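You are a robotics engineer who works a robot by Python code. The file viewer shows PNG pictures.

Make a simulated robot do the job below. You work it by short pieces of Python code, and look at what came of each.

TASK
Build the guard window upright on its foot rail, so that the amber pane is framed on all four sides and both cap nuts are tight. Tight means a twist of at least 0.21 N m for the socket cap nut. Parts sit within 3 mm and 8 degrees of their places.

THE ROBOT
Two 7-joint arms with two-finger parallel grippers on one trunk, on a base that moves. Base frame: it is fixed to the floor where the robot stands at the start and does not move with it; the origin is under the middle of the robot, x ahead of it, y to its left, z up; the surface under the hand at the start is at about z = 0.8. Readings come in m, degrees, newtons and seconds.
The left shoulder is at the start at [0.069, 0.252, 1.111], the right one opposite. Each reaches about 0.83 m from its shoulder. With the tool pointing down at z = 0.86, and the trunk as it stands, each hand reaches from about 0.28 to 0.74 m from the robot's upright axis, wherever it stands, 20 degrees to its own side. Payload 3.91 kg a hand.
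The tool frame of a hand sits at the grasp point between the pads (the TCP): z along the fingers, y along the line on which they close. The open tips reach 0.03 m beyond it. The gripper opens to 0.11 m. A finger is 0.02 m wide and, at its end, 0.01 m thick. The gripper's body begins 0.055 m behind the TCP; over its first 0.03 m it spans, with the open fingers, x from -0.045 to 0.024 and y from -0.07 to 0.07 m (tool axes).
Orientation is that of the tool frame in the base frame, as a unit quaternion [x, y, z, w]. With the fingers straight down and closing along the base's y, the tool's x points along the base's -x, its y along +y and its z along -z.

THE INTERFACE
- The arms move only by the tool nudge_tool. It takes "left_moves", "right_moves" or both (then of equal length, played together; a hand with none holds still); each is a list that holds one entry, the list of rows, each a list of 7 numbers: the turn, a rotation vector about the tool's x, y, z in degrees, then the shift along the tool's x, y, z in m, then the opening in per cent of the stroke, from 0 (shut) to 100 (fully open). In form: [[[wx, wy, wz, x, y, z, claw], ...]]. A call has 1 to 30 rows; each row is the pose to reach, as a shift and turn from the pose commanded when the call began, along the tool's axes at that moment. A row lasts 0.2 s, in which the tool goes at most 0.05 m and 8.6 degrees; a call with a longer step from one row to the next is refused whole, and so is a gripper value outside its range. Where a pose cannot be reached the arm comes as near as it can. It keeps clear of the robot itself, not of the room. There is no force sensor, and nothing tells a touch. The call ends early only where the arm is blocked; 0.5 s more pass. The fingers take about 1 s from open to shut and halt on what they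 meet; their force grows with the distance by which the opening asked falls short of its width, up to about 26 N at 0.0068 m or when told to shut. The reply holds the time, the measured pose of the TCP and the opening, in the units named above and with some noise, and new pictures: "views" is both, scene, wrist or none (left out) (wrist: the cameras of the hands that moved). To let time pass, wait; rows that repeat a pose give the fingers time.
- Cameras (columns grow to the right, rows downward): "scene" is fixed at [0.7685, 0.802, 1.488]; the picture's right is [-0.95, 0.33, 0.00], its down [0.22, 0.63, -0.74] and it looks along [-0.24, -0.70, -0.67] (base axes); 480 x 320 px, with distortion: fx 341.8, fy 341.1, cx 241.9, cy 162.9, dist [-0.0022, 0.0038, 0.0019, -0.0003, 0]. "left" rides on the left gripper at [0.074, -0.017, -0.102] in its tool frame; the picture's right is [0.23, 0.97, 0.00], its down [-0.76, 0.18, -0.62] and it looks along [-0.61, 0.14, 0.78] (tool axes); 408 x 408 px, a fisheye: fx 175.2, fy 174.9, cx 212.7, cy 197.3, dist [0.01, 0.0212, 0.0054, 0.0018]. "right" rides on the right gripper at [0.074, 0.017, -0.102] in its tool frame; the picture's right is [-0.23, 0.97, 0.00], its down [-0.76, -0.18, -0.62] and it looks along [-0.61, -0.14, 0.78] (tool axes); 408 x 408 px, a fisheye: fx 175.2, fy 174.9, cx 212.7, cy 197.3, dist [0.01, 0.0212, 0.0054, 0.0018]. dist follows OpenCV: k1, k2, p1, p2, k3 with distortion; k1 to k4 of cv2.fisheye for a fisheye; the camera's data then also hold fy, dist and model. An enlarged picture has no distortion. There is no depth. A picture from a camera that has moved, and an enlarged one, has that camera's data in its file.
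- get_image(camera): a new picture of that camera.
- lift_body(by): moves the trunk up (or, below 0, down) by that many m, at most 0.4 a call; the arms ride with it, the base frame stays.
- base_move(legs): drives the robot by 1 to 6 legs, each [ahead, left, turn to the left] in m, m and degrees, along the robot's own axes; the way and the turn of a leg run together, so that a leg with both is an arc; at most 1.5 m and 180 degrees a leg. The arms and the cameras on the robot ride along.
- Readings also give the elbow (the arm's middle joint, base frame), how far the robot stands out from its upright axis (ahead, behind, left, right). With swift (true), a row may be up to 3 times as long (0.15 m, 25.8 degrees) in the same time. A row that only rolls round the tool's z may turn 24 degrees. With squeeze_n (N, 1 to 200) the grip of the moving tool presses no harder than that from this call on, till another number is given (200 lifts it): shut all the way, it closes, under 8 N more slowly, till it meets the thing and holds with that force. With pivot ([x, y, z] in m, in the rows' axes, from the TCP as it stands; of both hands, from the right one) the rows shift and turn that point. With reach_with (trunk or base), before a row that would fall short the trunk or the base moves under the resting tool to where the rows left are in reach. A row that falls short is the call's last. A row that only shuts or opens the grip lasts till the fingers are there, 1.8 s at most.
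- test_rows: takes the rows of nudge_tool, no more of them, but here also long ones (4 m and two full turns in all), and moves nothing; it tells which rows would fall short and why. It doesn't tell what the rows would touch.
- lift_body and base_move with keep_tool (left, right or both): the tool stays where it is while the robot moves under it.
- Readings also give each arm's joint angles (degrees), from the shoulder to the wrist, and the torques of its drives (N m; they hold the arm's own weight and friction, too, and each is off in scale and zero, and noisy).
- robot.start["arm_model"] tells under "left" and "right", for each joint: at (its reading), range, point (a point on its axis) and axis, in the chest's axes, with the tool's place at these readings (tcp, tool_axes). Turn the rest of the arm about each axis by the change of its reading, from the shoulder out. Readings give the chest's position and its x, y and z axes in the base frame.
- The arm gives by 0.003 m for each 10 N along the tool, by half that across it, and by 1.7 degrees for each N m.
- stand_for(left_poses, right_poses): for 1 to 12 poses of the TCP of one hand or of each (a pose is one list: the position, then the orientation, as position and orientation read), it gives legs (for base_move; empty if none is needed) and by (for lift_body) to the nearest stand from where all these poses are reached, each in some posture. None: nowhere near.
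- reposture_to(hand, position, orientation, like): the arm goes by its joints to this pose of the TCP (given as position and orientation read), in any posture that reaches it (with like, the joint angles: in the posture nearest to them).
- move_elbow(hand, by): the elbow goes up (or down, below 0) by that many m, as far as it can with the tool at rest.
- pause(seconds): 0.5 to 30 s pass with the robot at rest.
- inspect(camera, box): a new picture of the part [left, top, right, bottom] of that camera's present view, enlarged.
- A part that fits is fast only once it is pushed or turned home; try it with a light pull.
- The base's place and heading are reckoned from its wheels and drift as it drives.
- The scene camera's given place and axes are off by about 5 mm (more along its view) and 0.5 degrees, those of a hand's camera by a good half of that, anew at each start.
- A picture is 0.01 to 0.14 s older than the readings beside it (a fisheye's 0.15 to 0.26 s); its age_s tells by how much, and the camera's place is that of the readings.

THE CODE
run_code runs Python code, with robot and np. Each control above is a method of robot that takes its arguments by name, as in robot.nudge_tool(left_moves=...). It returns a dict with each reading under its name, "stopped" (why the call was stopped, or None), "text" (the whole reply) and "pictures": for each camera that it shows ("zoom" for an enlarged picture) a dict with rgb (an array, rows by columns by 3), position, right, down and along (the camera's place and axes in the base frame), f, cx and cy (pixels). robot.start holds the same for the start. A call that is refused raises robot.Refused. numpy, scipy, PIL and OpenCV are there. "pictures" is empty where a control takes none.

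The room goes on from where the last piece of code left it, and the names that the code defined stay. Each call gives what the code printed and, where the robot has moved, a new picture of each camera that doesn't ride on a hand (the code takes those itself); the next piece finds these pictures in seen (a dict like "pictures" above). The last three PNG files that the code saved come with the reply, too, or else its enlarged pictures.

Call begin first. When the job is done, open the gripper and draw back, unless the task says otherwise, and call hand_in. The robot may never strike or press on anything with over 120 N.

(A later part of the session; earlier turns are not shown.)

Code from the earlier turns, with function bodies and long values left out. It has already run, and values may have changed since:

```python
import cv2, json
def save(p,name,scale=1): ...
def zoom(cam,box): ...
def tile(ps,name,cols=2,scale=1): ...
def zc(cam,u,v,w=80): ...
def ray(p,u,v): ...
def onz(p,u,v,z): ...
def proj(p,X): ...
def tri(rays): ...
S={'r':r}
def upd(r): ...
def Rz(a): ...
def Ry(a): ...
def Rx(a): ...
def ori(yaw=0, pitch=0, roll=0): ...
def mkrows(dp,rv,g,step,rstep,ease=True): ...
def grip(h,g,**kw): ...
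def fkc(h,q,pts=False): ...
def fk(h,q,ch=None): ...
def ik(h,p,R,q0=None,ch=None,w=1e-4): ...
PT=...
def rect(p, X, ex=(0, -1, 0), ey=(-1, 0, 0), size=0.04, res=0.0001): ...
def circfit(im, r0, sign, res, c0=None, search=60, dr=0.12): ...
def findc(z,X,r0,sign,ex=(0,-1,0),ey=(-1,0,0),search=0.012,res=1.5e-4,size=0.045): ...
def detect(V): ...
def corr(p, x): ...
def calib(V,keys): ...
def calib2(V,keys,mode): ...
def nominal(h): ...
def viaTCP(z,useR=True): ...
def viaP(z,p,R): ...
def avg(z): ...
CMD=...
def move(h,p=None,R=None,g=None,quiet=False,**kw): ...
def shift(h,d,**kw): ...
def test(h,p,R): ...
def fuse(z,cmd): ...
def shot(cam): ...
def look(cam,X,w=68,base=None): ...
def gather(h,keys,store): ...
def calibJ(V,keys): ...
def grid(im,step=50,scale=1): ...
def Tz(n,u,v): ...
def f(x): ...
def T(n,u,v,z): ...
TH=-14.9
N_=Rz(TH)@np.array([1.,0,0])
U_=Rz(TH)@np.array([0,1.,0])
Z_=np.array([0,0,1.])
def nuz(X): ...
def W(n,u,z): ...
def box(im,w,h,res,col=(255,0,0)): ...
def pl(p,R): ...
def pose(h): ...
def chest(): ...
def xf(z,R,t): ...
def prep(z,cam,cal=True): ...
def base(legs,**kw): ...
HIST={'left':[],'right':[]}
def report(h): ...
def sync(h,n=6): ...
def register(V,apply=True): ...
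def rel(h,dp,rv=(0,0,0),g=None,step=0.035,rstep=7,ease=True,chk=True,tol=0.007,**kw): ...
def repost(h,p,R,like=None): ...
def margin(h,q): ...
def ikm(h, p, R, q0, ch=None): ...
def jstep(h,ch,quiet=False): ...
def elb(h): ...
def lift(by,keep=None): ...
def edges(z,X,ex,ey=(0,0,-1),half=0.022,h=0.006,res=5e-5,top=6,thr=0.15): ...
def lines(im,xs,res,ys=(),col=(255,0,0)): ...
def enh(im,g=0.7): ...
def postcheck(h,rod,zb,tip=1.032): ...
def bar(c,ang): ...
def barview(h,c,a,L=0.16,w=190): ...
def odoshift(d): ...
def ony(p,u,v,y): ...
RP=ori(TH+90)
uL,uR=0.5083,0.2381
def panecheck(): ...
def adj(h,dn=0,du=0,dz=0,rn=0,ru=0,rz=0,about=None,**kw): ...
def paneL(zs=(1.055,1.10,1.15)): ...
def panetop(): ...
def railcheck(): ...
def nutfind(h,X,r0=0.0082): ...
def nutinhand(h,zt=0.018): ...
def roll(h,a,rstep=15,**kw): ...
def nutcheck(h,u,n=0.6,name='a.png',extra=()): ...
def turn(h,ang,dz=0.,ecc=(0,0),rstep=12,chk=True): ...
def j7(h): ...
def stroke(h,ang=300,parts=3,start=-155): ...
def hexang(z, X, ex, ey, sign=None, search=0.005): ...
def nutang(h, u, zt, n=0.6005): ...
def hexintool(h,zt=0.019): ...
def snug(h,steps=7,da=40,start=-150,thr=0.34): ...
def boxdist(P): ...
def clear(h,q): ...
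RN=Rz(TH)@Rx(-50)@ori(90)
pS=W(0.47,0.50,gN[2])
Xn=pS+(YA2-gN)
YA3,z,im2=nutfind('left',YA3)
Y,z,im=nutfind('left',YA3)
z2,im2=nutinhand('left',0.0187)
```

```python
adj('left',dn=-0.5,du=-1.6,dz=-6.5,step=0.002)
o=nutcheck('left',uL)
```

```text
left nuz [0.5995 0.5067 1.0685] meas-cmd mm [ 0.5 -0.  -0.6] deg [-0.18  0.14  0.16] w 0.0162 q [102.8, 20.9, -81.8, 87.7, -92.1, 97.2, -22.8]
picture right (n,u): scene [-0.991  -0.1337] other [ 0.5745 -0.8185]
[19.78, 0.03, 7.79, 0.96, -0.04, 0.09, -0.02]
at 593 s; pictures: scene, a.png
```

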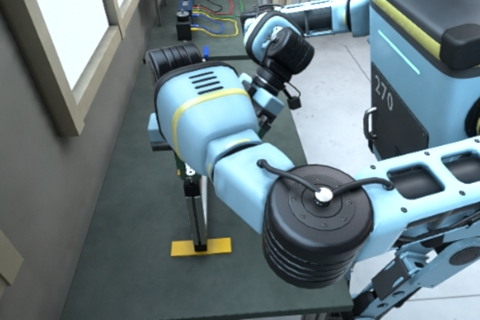

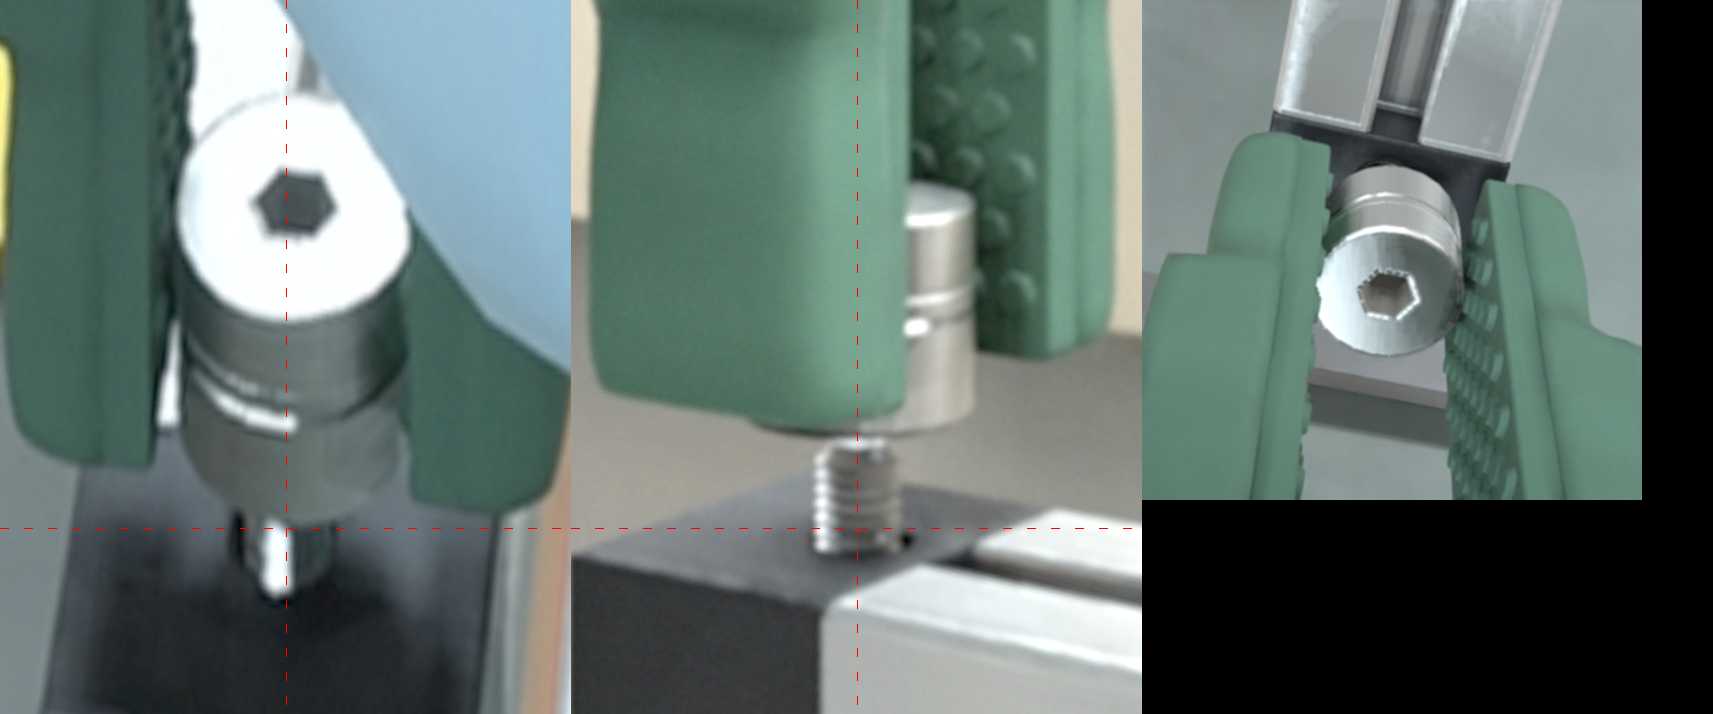

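```python
adj('left',dn=0.35,du=0.25,dz=-3.5,step=0.001);print(S['r']['left_joint torques'])
adj('left',dz=-2.2,step=0.001)
o=nutcheck('left',uL)
```

```text
left nuz [0.5999 0.507  1.065 ] meas-cmd mm [ 0.2  0.8 -0.4] deg [-0.18  0.14  0.16] w 0.0162 q [102.5, 21.0, -82.0, 87.7, -92.4, 96.9, -22.9]
[20.41, 0.31, 7.75, 1.05, -0.13, 0.31, 0.03]
left nuz [0.5999 0.507  1.0628] meas-cmd mm [0.2 0.8 1.8] deg [-0.18  0.14  0.16] w 0.0162 q [102.4, 20.9, -82.0, 87.7, -92.5, 96.9, -22.9]
picture right (n,u): scene [-0.991  -0.1337] other [ 0.5744 -0.8186]
[18.56, -0.05, 6.84, 1.21, 0.04, 0.1, 0.0]
at 596 s; pictures: scene, a.png
```

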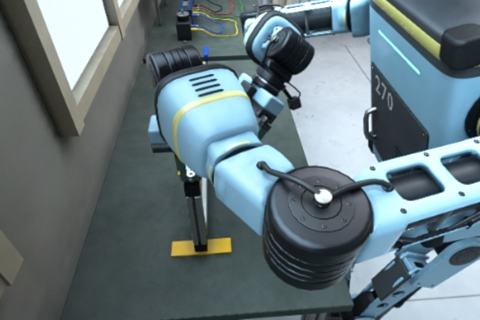

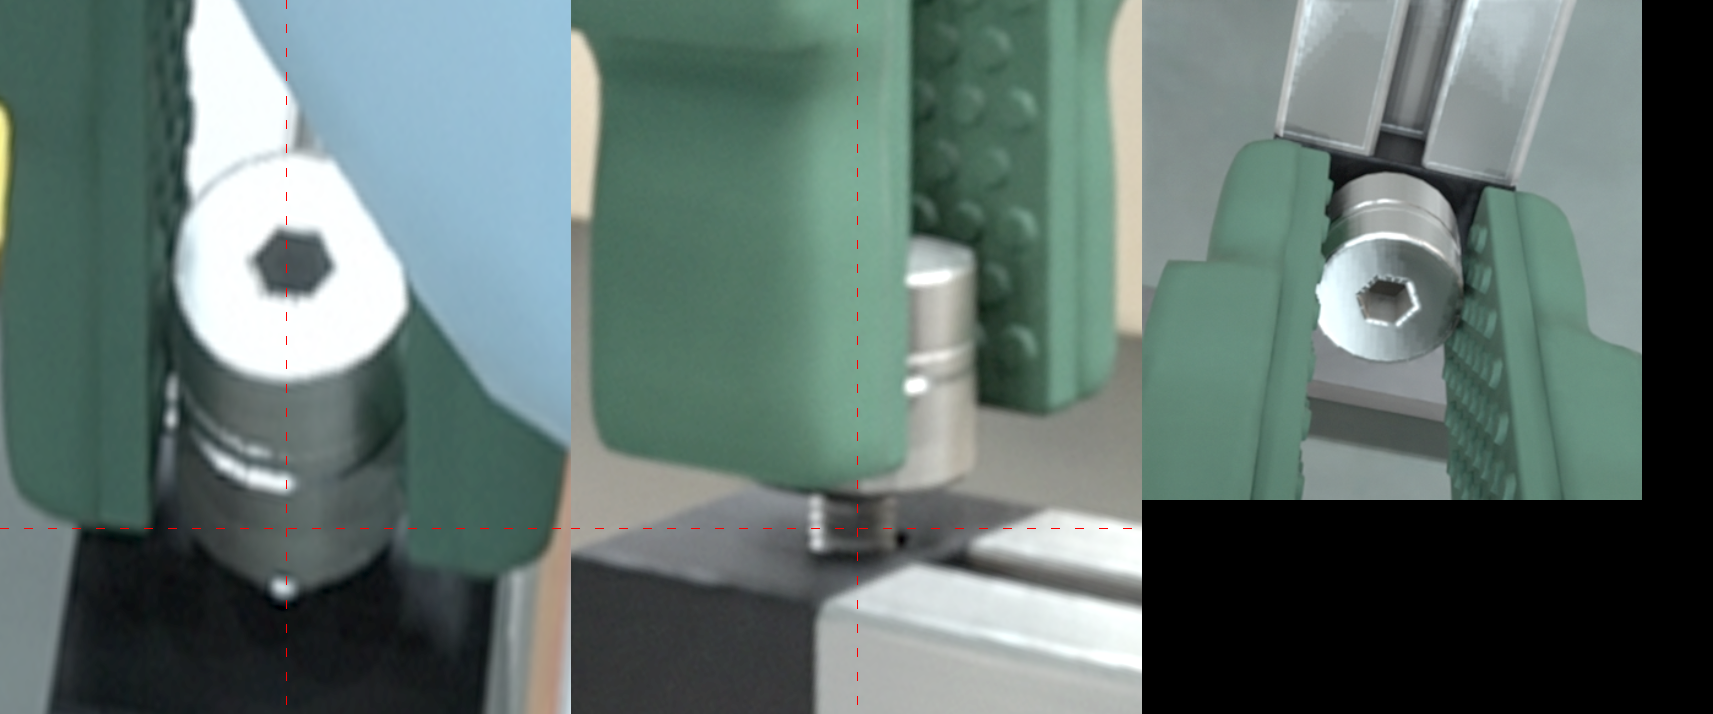

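```python
def j7(h): return S['r'][h+'_joint angles'][6]*(1 if h=='right' else -1)
for k in range(3): turn('left',45,0.000125,(-0.0003,0),rstep=9)
o=nutcheck('left',uL)
```

```text
j7 -68.0 tq [18.94, 0.14, 6.84, 1.13, 0.03, 0.04, -0.04] lag [-0.06  0.22  0.09] meas-cmd [-0.2  0.9  1.7] w 0.0162
j7 -113.1 tq [19.37, 0.47, 7.19, 0.52, -0.44, -0.32, -0.03] lag [-0.2   0.26 -0.08] meas-cmd [0.4 1.4 2.5] w 0.0162
j7 -157.9 tq [18.91, -0.09, 6.75, 1.06, 0.05, 0.07, -0.04] lag [-0.14  0.21 -0.11] meas-cmd [0.5 1.7 2.6] w 0.0162
picture right (n,u): scene [-0.991  -0.1337] other [ 0.5744 -0.8186]
[18.39, -0.13, 6.98, 1.11, 0.02, 0.09, 0.04]
at 601 s; pictures: scene, a.png
```

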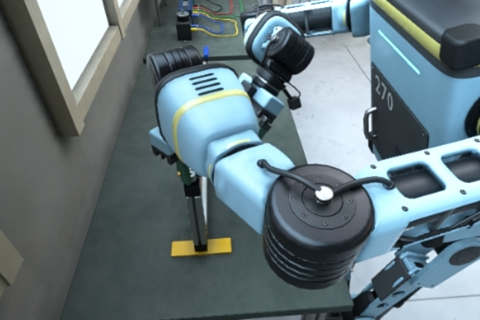

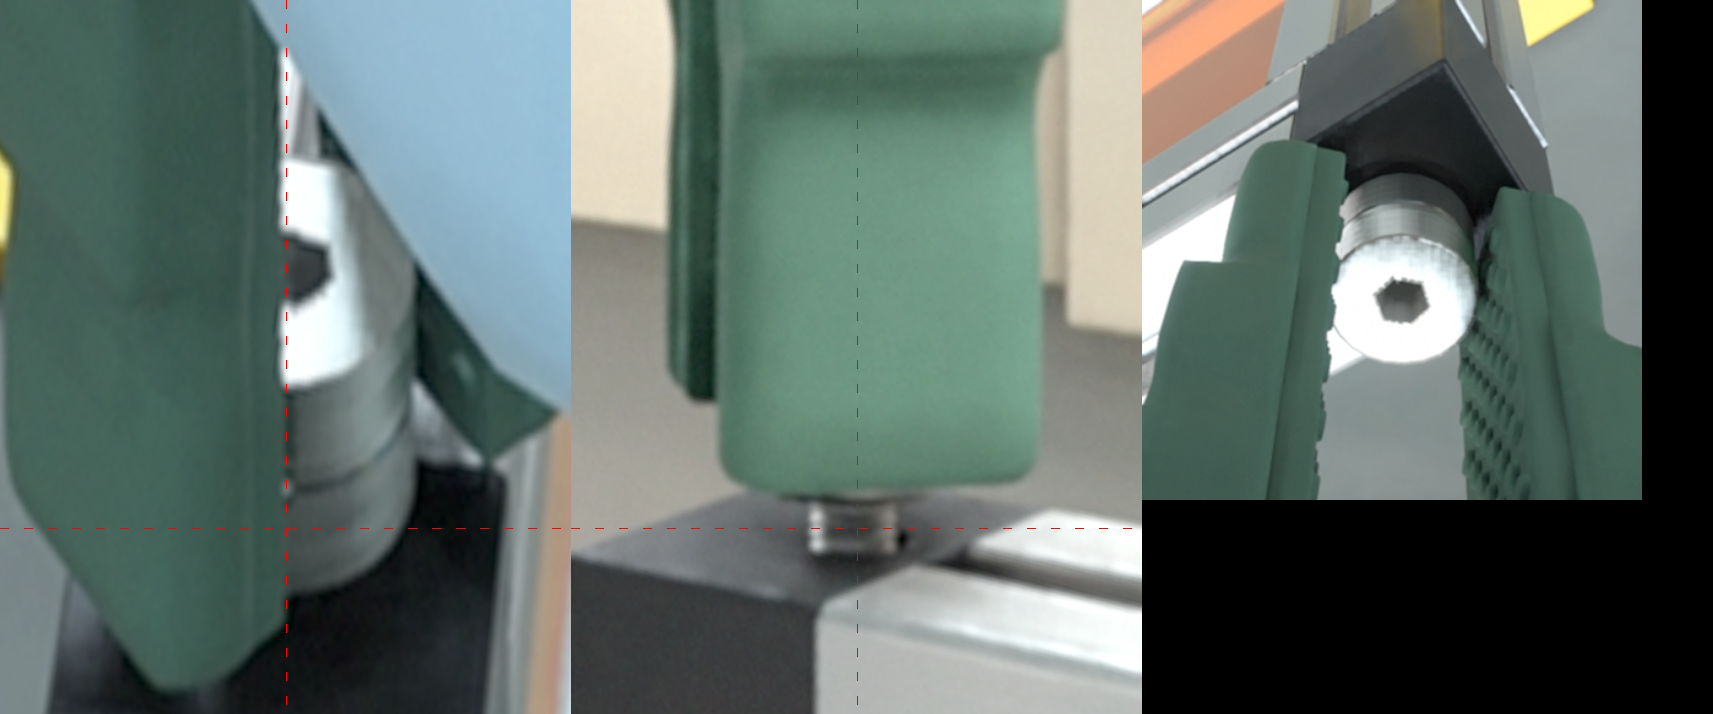

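```python
adj('left',dz=1.6,step=0.001)
grip('left',27)
rel('left',[-0.0003,0,-0.0012],step=0.002);report('left')
ims=[nutang('left',uL,1.045,0.6)[2]]
for k in range(2):
    stroke('left',290,2,start=-145); ims.append(nutang('left',uL,1.0442-0.0008*k,0.6)[2])
tile(ims,'b.png',3)
o=nutcheck('left',uL)
```

```text
left nuz [0.5996 0.5075 1.064 ] meas-cmd mm [0.5 1.6 1. ] deg [0.25 0.05 0.11] w 0.0162 q [103.1, 21.0, -83.0, 87.8, -91.9, 96.6, -157.7]
left width 0.0292
left nuz [0.5999 0.5073 1.0652] meas-cmd mm [ 0.  -0.4  0.4] deg [-0.08  0.14  0.11] w 0.0292 q [103.1, 21.1, -82.7, 87.8, -91.7, 96.4, -157.8]
nut [0.5999 0.5074 1.045 ] corner angle cw 44.5 across flats 5.38
j7 145.1 tq [19.6, 0.45, 7.73, 1.34, -0.08, 0.05, -0.04] lag [-0.08 -0.31 -0.24] meas-cmd [-0.  -0.2  0.4] w 0.0292
left width 0.0163
j7 -0.2 tq [20.15, -0.1, 7.73, 1.15, -0.07, 0.06, -0.03] lag [-0.08 -0.09 -0.11] meas-cmd [0.1 0.5 0.6] w 0.0163
j7 -145.1 tq [18.69, -1.07, 6.96, 1.22, 0.13, -0.13, -0.03] lag [-0.05 -0.1  -0.02] meas-cmd [0.4 0.1 0.6] w 0.0163
left width 0.0294
nut [0.5991 0.5078 1.0442] corner angle cw 34.4 across flats 5.42
j7 145.2 tq [19.51, -0.49, 7.79, 1.05, -0.04, 0.16, -0.04] lag [-0.16  0.04 -0.04] meas-cmd [-1.   0.   0.1] w 0.0294
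left width 0.0161
j7 0.0 tq [20.24, -0.81, 9.07, 1.76, 0.15, -0.48, -0.06] lag [-0.15 -0.17  0.09] meas-cmd [ 0.1  0.7 -0.4] w 0.0166
j7 -145.0 tq [19.26, -0.82, 7.73, 1.71, 0.36, 0.09, -0.02] lag [ 0.01 -0.26  0.18] meas-cmd [ 0.3  0.3 -0.4] w 0.0166
left width 0.0294
nut [0.5999 0.5077 1.0434] corner angle cw 24.1 across flats 5.40
picture right (n,u): scene [-0.991  -0.1337] other [ 0.5744 -0.8185]
[19.8, -0.1, 7.79, 0.95, -0.03, 0.08, -0.01]
at 626 s; pictures: scene, b.png, a.png
```

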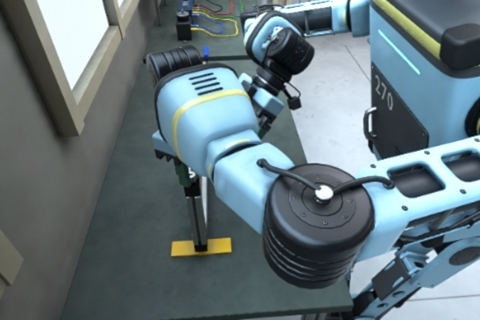

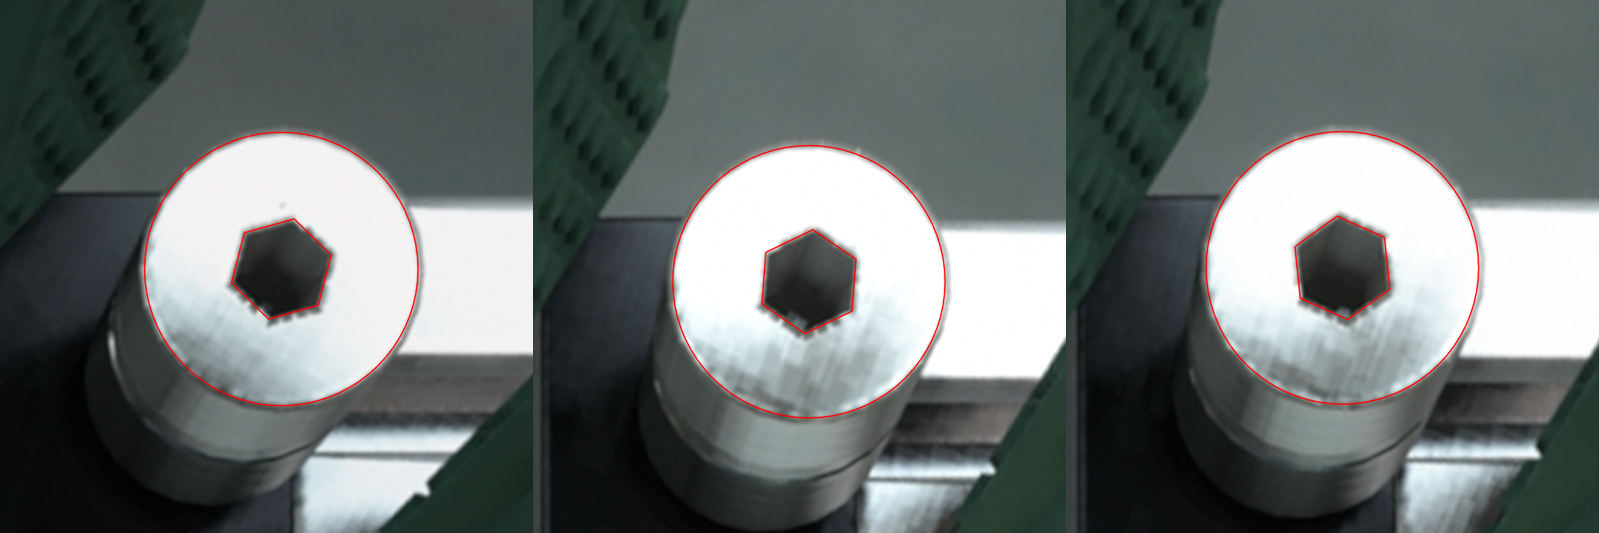

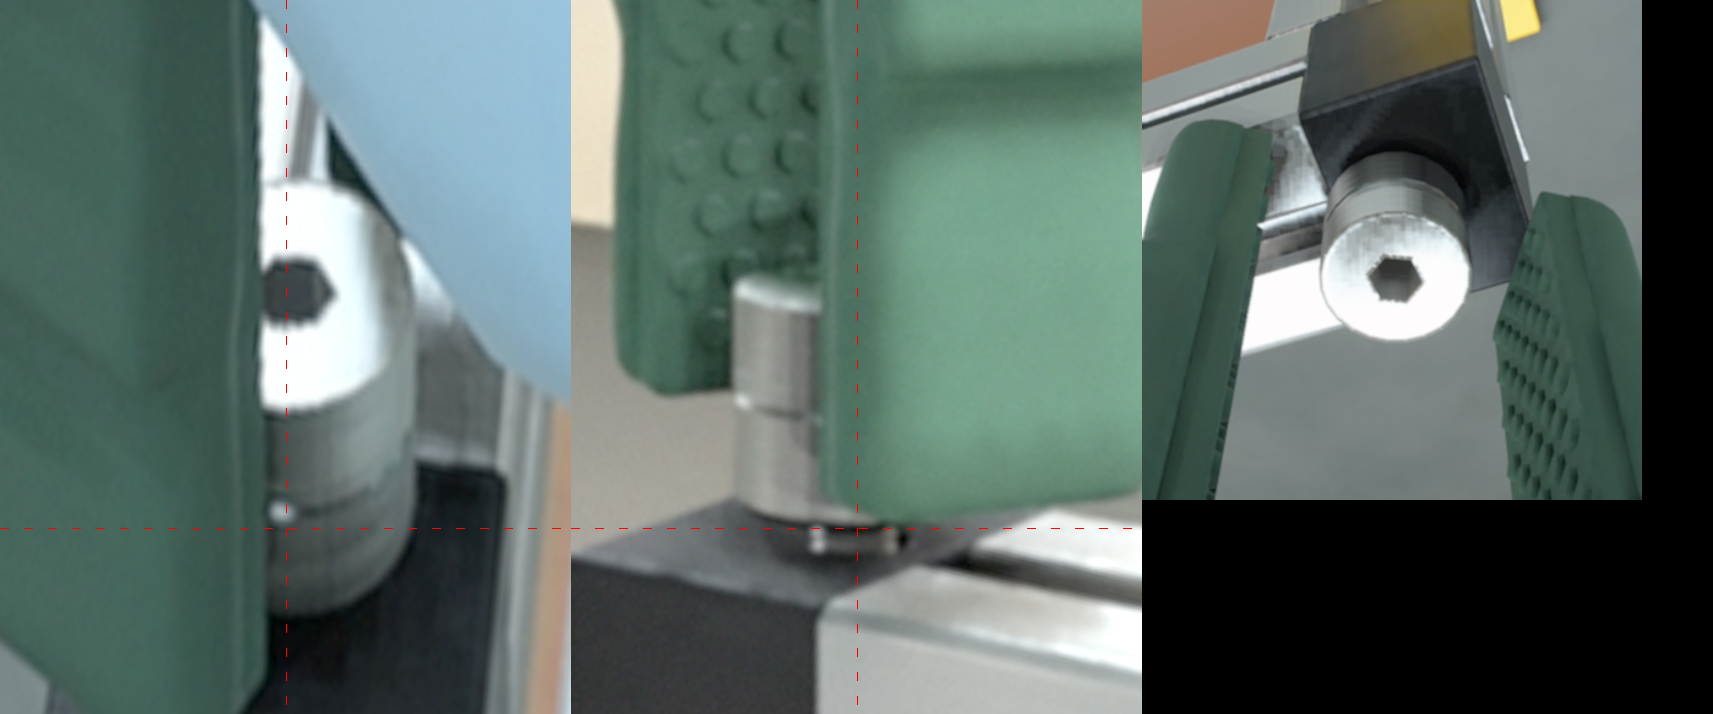

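```python
ims=[]
for k in range(2):
    rel('left',[0,0,-0.0004],step=0.002)
    stroke('left',290,2,start=-145); ims.append(nutang('left',uL,1.0426-0.0008*k,0.6)[2])
rel('left',[0,0,-0.001],step=0.002)
done,ims2=snug('left',thr=9); ims+=ims2
if not done:
    grip('left',27); done,ims2=snug('left',thr=9); ims+=ims2
print(done); tile([cv2.resize(i,(260,260)) for i in ims],'b.png',6)
o=nutcheck('left',uL)
```

```text
j7 144.8 tq [19.74, 0.45, 7.58, 1.63, -0.13, 0.13, 0.0] lag [ 0.06 -0.1  -0.34] meas-cmd [-1.3  1.4 -0.7] w 0.0294
left width 0.016
j7 -0.4 tq [20.08, 1.23, 7.68, 0.9, -0.23, 0.44, -0.01] lag [ 0.   -0.    0.12] meas-cmd [-0.1 -0.1 -0.5] w 0.016
j7 -145.5 tq [20.8, -0.98, 8.23, 0.58, -0.45, -0.53, -0.07] lag [-0.01  0.26  0.24] meas-cmd [-0.9  1.  -0.4] w 0.0159
left width 0.0297
nut [0.5986 0.5082 1.0426] corner angle cw 16.0 across flats 5.32
j7 145.3 tq [19.94, -0.27, 7.57, 0.97, -0.1, 0.15, -0.01] lag [ 0.24 -0.39 -0.25] meas-cmd [-0.4  1.8 -1.2] w 0.0297
left width 0.0159
j7 0.3 tq [20.19, 0.26, 7.55, 1.34, 0.03, 0.02, -0.03] lag [-0.06 -0.25 -0.02] meas-cmd [-0.4  1.5 -1.2] w 0.0159
j7 -144.7 tq [20.18, 0.27, 7.73, 1.03, 0.01, 0.05, -0.02] lag [-0.11  0.05  0.11] meas-cmd [-0.6  0.3 -1. ] w 0.0159
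left width 0.0302
nut [0.5993 0.5076 1.0418] corner angle cw 4.9 across flats 5.37
j7 150.2 tq [19.17, -0.23, 7.52, 1.61, -0.14, 0.04, -0.05] lag [-0.03 -0.16 -0.19] meas-cmd [ 0.3  0.5 -0.7] w 0.0302
left width 0.016
hex 25.349429901380883
j7 110.0 tq [22.83, 0.62, 9.56, 1.53, -0.08, 0.21, 0.04] lag [ 0.03 -0.11 -0.13] meas-cmd [-0.1  0.6 -1.1] w 0.0159
   slip 1.9 tq at rest -0.01
j7 69.8 tq [22.9, -0.17, 9.82, 1.01, -0.28, 0.03, -0.05] lag [ 0.09 -0.24  0.04] meas-cmd [-1.2  0.5 -0.8] w 0.0159
   slip 2.4 tq at rest 0.04
j7 29.9 tq [21.31, -0.33, 8.77, 0.76, -0.11, 0.13, -0.06] lag [-0.1   0.05 -0.  ] meas-cmd [-1.3  1.  -0.7] w 0.0159
   slip 4.2 tq at rest 0.02
j7 -10.0 tq [20.7, -1.62, 8.48, 1.97, 0.62, -0.11, -0.05] lag [ 0.08 -0.08  0.07] meas-cmd [ 0.5  1.7 -1.3] w 0.0159
   slip 1.5 tq at rest 0.0
j7 -50.0 tq [20.91, -1.75, 8.4, 1.72, 0.61, 0.1, -0.04] lag [0.31 0.14 0.09] meas-cmd [ 0.5  1.7 -1.2] w 0.0159
   slip -2.0 tq at rest -0.04
j7 -90.1 tq [21.01, -1.66, 8.51, 1.93, 0.53, -0.07, -0.06] lag [0.11 0.01 0.18] meas-cmd [ 0.3  1.4 -1.2] w 0.0159
   slip 1.7 tq at rest -0.01
j7 -130.0 tq [21.63, -1.81, 8.98, 1.2, 0.19, -0.36, -0.02] lag [-0.06 -0.22  0.15] meas-cmd [ 0.2 -0.4 -0.8] w 0.0159
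   slip 1.1 tq at rest 0.02
left width 0.0298
j7 150.0 tq [19.79, -0.36, 7.47, 1.0, -0.03, 0.14, -0.06] lag [-0.35 -0.1  -0.03] meas-cmd [-0.   0.1 -0.7] w 0.0298
left width 0.0163
hex 8.209426973778914
j7 110.0 tq [19.5, -0.18, 7.26, 1.46, 0.32, 0.44, -0.07] lag [-0.11 -0.03  0.09] meas-cmd [-0.1  1.4 -0.3] w 0.0161
   slip -3.5 tq at rest -0.01
j7 70.0 tq [19.74, -0.07, 7.32, 1.68, 0.28, 0.35, -0.03] lag [-0.22  0.14  0.26] meas-cmd [-0.   1.2 -0.3] w 0.0161
   slip -1.0 tq at rest 0.04
j7 30.3 tq [20.14, 0.19, 8.23, 1.94, 0.48, 0.27, -0.05] lag [-0.21  0.1  -0.16] meas-cmd [-0.1  1.1 -0.3] w 0.0161
   slip -0.1 tq at rest 0.0
j7 -10.1 tq [19.8, 1.15, 7.37, 0.69, -0.07, 0.51, -0.08] lag [-0.08  0.24  0.07] meas-cmd [-0.3  1.  -0.3] w 0.0161
   slip 1.9 tq at rest -0.02
j7 -49.9 tq [20.14, -0.53, 7.63, 1.16, 0.01, 0.08, -0.19] lag [-0.14  0.31 -0.16] meas-cmd [-0.3  1.1 -0.2] w 0.016
   slip -0.1 tq at rest -0.09
j7 -89.7 tq [19.68, 0.96, 7.5, 1.09, -0.01, 0.54, -0.21] lag [ 0.1   0.24 -0.39] meas-cmd [ 0.   1.3 -0.2] w 0.0158
   slip 23.2 tq at rest -0.1
True
picture right (n,u): scene [-0.991  -0.1337] other [ 0.5755 -0.8178]
[19.61, 0.91, 7.33, 0.93, 0.02, 0.71, -0.05]
at 686 s; pictures: scene, b.png, a.png
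```

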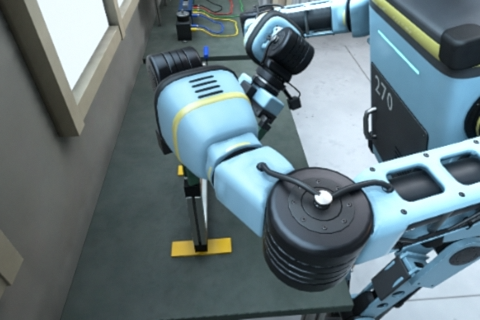

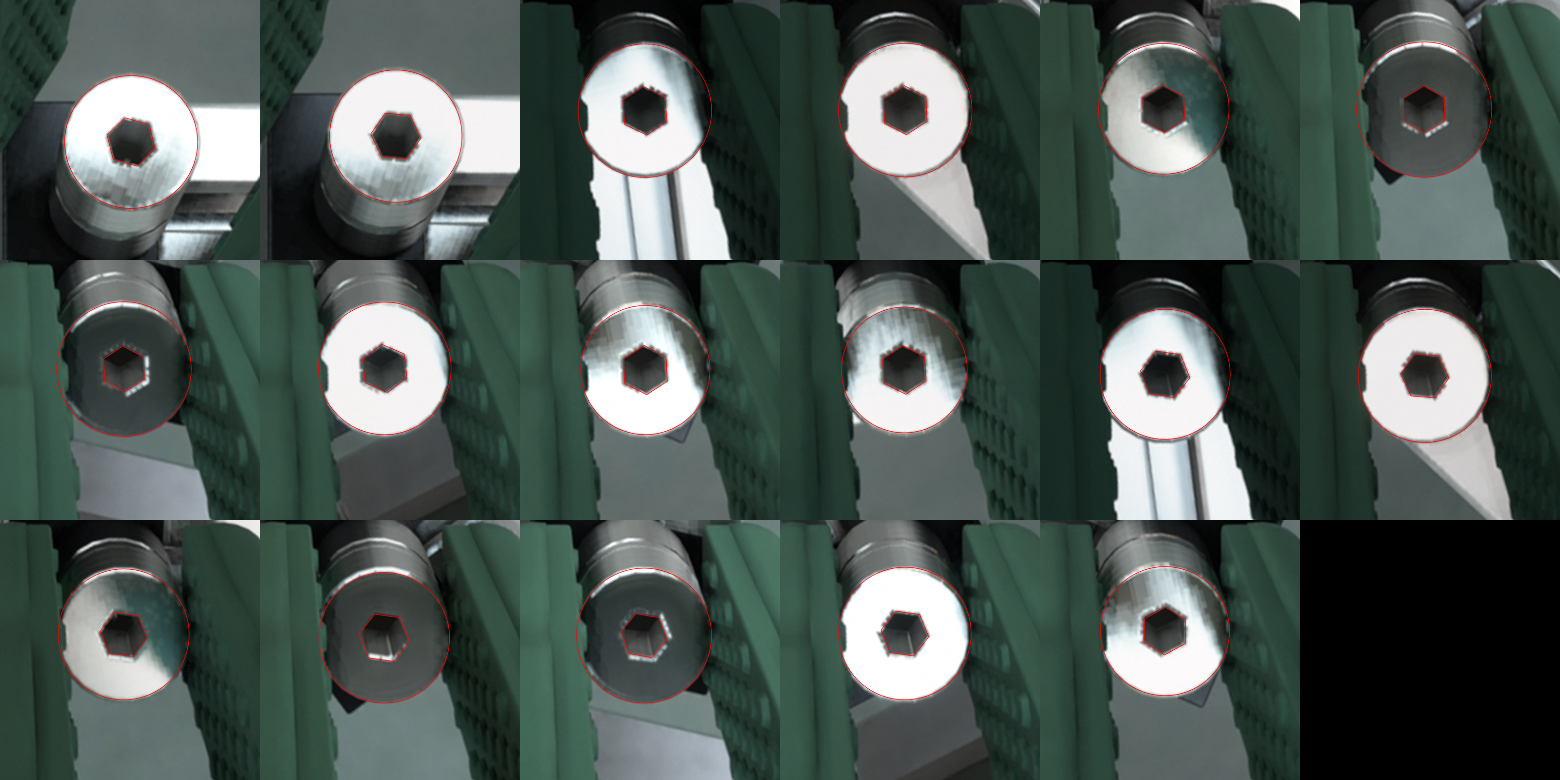

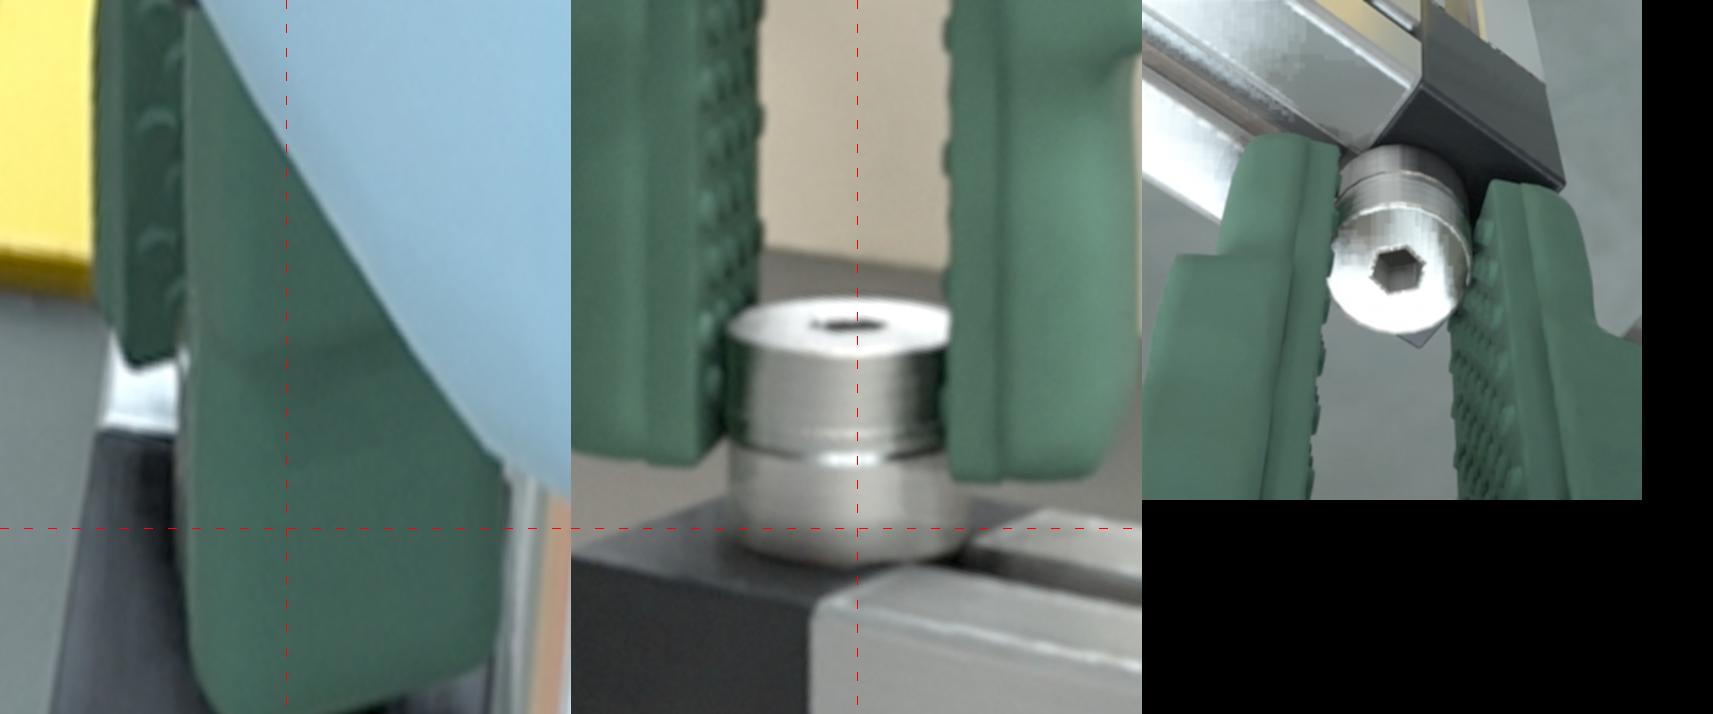

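```python
grip('left',30)
adj('left',dz=35,step=0.01)
move('left',W(0.6,uL,1.10),RP)
YL,aL,im=nutang('left',uL,1.0405,0.6); save({'rgb':im},'a.png')
move('right',W(0.49,0.22,1.10),ori(TH+30,30))
move('left',W(0.46,0.74,1.12),ori(TH+20,10))
move('right',W(0.50,0.10,1.13),RP)
for u in(uR,uL):
    for z in(1.12,1.17,1.2): print(u,z,test('right',W(0.6,u,z),RP)[:200],np.round(ik('right',W(0.6,u,z),RP)[0]))
print(nuz(np.array([0.4829,-0.4509,0.8327])))
```

```text
left width 0.0329
left nuz [0.5999 0.5073 1.0974] meas-cmd mm [-1.   1.4  0.4] deg [-0.29  0.14  0.28] w 0.0329 q [105.5, 20.7, -80.3, 87.0, -89.8, 99.8, -89.9]
left nuz [0.6    0.5083 1.1   ] meas-cmd mm [-0.1  1.1  1.1] deg [-0.25  0.05  0.25] w 0.0329 q [106.1, 21.0, -81.1, 87.2, -89.2, 99.1, -23.0]
nut [0.5999 0.5076 1.0405] corner angle cw 11.4 across flats 5.48
right nuz [0.49 0.22 1.1 ] meas-cmd mm [-0.2  0.7 -1.1] deg [ 0.03 -0.42  0.08] w 0.11 q [89.4, 64.3, -65.0, 138.7, 73.4, -79.9, 42.4]
left nuz [0.46 0.74 1.12] meas-cmd mm [-2.1  3.  -1.7] deg [0.15 0.05 0.1 ] w 0.0329 q [106.5, 69.9, -75.3, 133.2, -88.4, 100.5, -96.9]
right nuz [0.5  0.1  1.13] meas-cmd mm [ 0.1  0.8 -0.2] deg [-0.25  0.05  0.09] w 0.11 q [99.2, 64.6, -65.9, 115.5, 95.8, -108.2, -39.1]
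0.2381 1.12 every row is in reach [ 104.   36.  -75.   93.   90. -105.  -33.]
0.2381 1.17 every row is in reach [ 107.   34.  -70.   90.   92. -111.  -34.]
0.2381 1.2 every row is in reach [ 111.   33.  -70.   88.   94. -113.  -34.]
0.5083 1.12 every row is in reach [113.  -5. -86.  62.  96. -96. -23.]
0.5083 1.17 every row is in reach [ 116.   -6.  -81.   58.   95. -102.  -24.]
0.5083 1.2 every row is in reach [ 121.   -7.  -84.   55.  101. -102.  -26.]
[ 0.5826 -0.3116  0.8327]
at 700 s; pictures: scene, a.png
```

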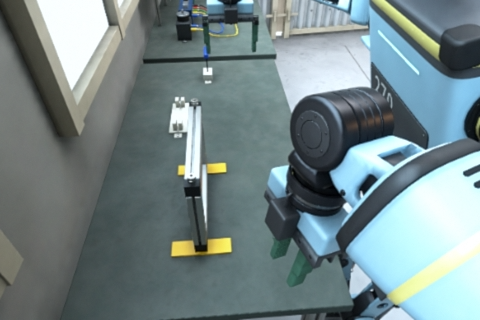

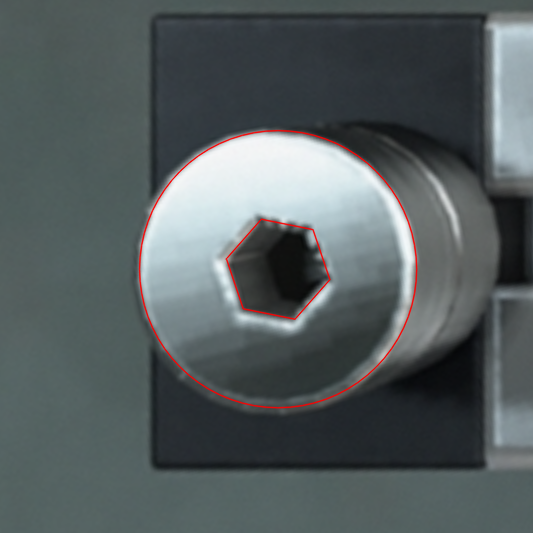

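```python
PT['nR']=W(0.6003,0.2378,1.0405);PT['nL']=W(0.6,0.5078,1.0405)
r=base([[0,-0.27,0]])
for h in CMD: CMD[h]=(CMD[h][0]+HIST[h][-1][:3]*0.8,CMD[h][1]);HIST[h]=[]
print(nuz(chest()[0]))
K0=W(0.5826,-0.3116,0.8327)
move('right',W(0.47,-0.27,0.96),ori(TH-10,50))
upd(robot.pause(seconds=0.5))
b=shot('right');k1=look('right',K0+[0,0,0.045],w=130,base=b);ks_=look('scene',K0+[0,0,0.045])
tile([b,k1],'a.png',2,2);save(ks_,'b.png',2)
```

```text
[0.2091, 0.4007, -15.9] -> [0.1344, 0.1413, -15.7] stands out [0.473, 0.28, 0.624, 0.614]
left nuz [0.4557 0.4709 1.12  ] meas-cmd mm [-0.6  1.2 -0.6] deg [-0.01  0.12  0.12] w 0.0329 q [106.7, 70.0, -75.1, 133.2, -88.1, 100.6, -96.7]
right nuz [ 0.4979 -0.1689  1.13  ] meas-cmd mm [-0.7  0.7  0.5] deg [-0.25  0.05 -0.11] w 0.11 q [99.2, 64.6, -65.9, 115.5, 95.8, -108.2, -39.0]
[0.1083 0.1653 1.233 ]
right nuz [ 0.47 -0.27  0.96] meas-cmd mm [ 0.6 -1.3  2.2] deg [-0.29  0.11 -0.27] w 0.11 q [71.6, 96.0, -91.8, 136.5, 6.9, -48.3, 90.6]
at 709 s; pictures: scene, a.png, b.png
```

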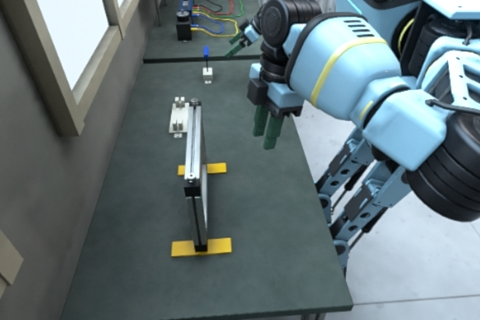

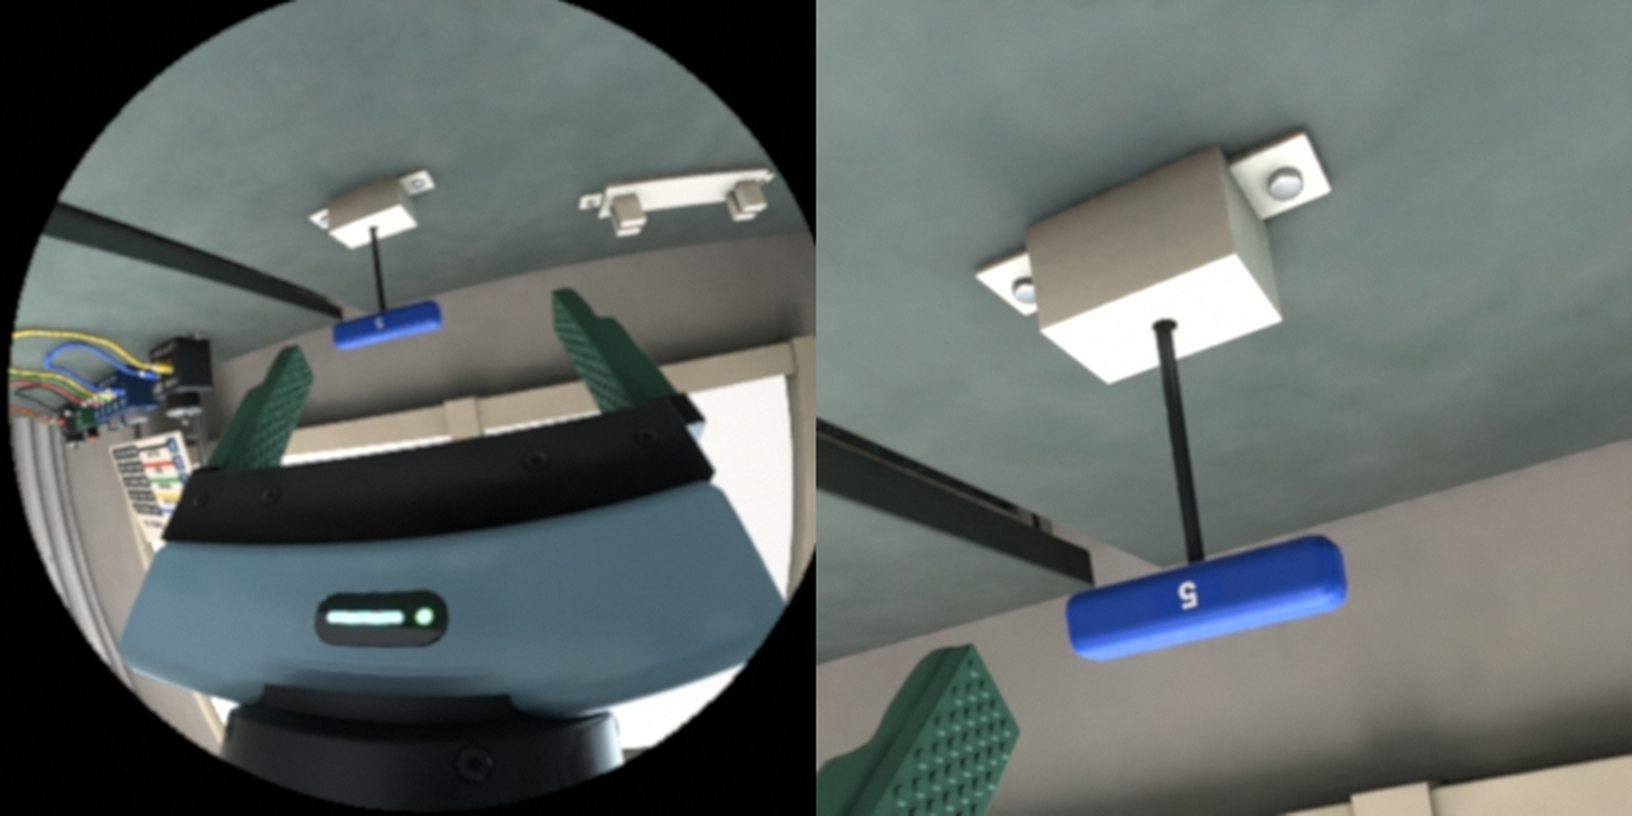

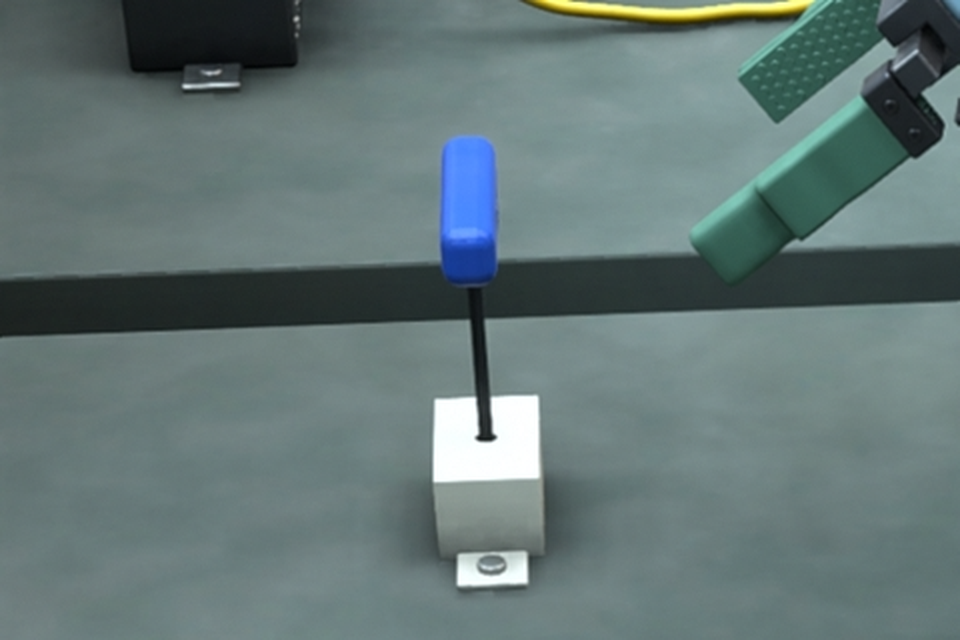

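```python
move('right',W(0.53,-0.30,1.02),ori(TH+45,20))
move('right',W(0.55,-0.30,0.99),RP)
upd(robot.pause(seconds=0.5))
b=shot('right');k2=look('right',K0+[0,0,0.06],w=130,base=b)
tile([b,k2],'a.png',2,2)
```

```text
right nuz [ 0.53 -0.3   1.02] meas-cmd mm [ 1.4 -2.9  2.1] deg [ 0.11 -0.21 -0.22] w 0.11 q [75.7, 84.1, -63.1, 103.2, 96.1, -70.4, -28.5]
right nuz [ 0.55 -0.3   0.99] meas-cmd mm [ 0.2 -1.9  1.2] deg [-0.14 -0.18 -0.23] w 0.11 q [84.5, 70.9, -71.5, 95.0, 83.0, -89.4, -67.1]
at 715 s; pictures: scene, a.png
```

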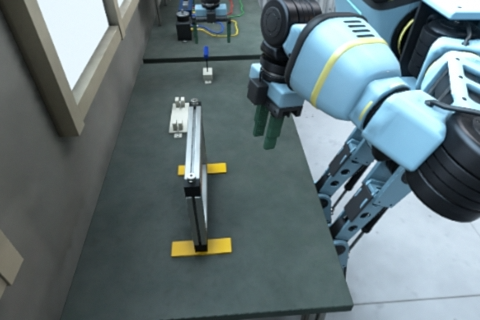

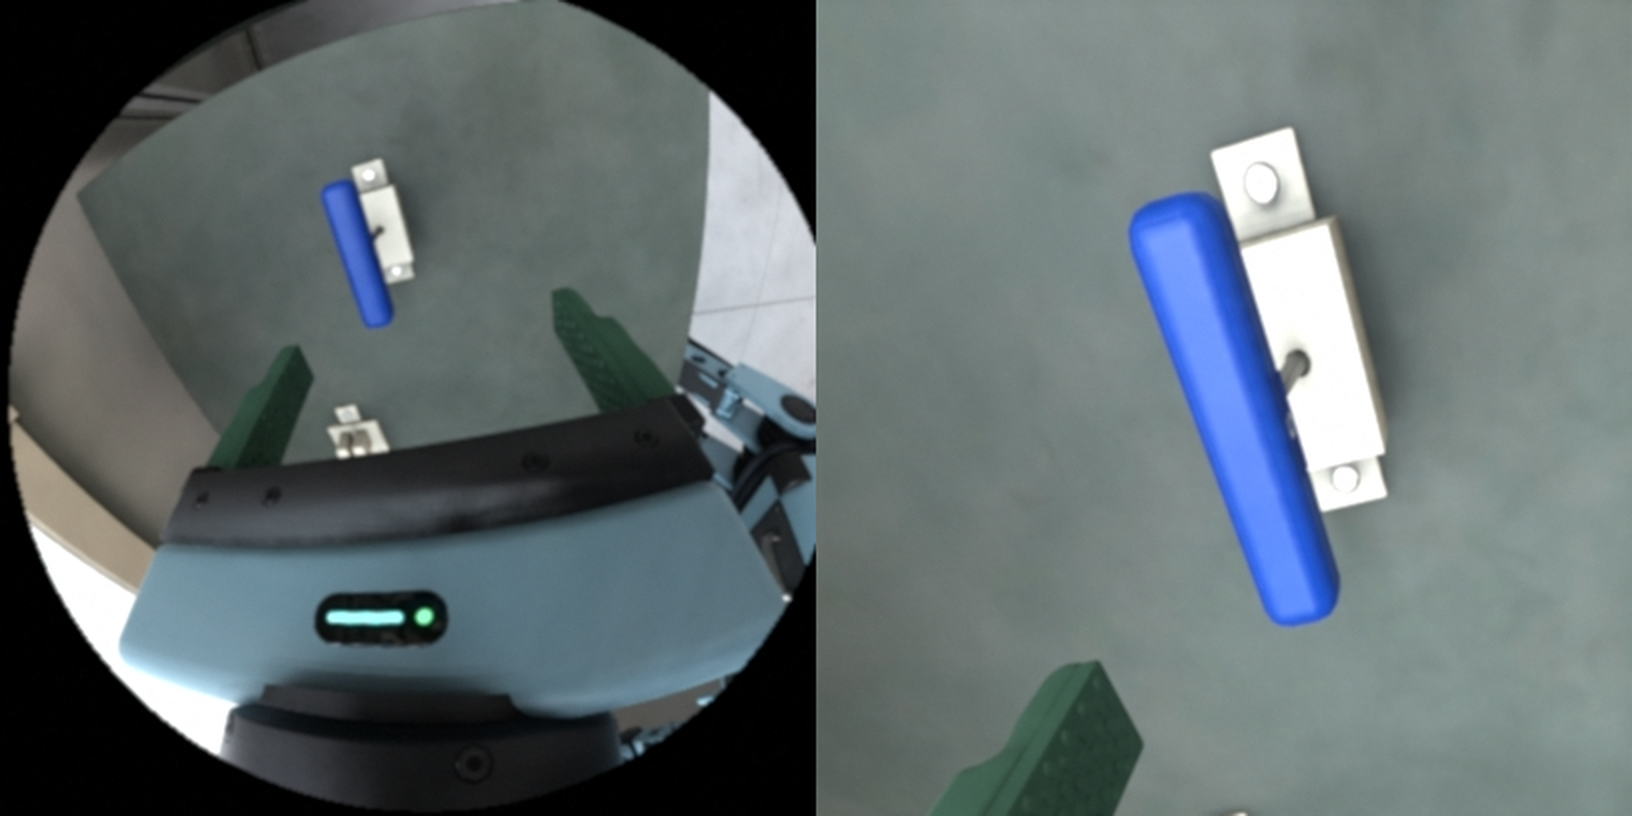

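```python
def px(z,u,v): return ray(z,(u-816)/2-0.25,v/2-0.25)
KH,e=tri([px(k1,1165,325),px(k2,1299,362)]);print('hole',nuz(KH),e)
c,e=tri([px(k1,1235,254),px(k2,1382,455)]);print('corner',nuz(c),e)
c,e=tri([px(k1,1040,331),px(k2,1327,221)]);print('corner',nuz(c),e)
print('scene hole',nuz(onz(ks_,486/2-0.25,437/2-0.25,KH[2])))
kn,ku,_=nuz(KH)
A=[lines(enh(rect(k1,W(kn,ku,0.88),-U_,-Z_,(0.12,0.14),2e-4)),[0],2e-4,[-0.04,-0.02,0,0.02,0.04]),lines(enh(rect(k2,W(kn,ku,0.915),-U_,-N_,(0.12,0.14),2e-4)),[-0.04,0,0.04],2e-4,[0])]
tile(A,'a.png',2,1.3)
```

```text
hole [ 0.5786 -0.3265  0.8297] [0.0002695649466770671, 0.0002695649466769973]
corner [ 0.5619 -0.2966  0.8296] [0.0003218267121217411, 0.00032182671212165943]
corner [ 0.561  -0.3565  0.8296] [0.0003799943752315606, 0.0003799943752314536]
scene hole [ 0.5834 -0.3233  0.8297]
at 715 s; pictures: a.png
```

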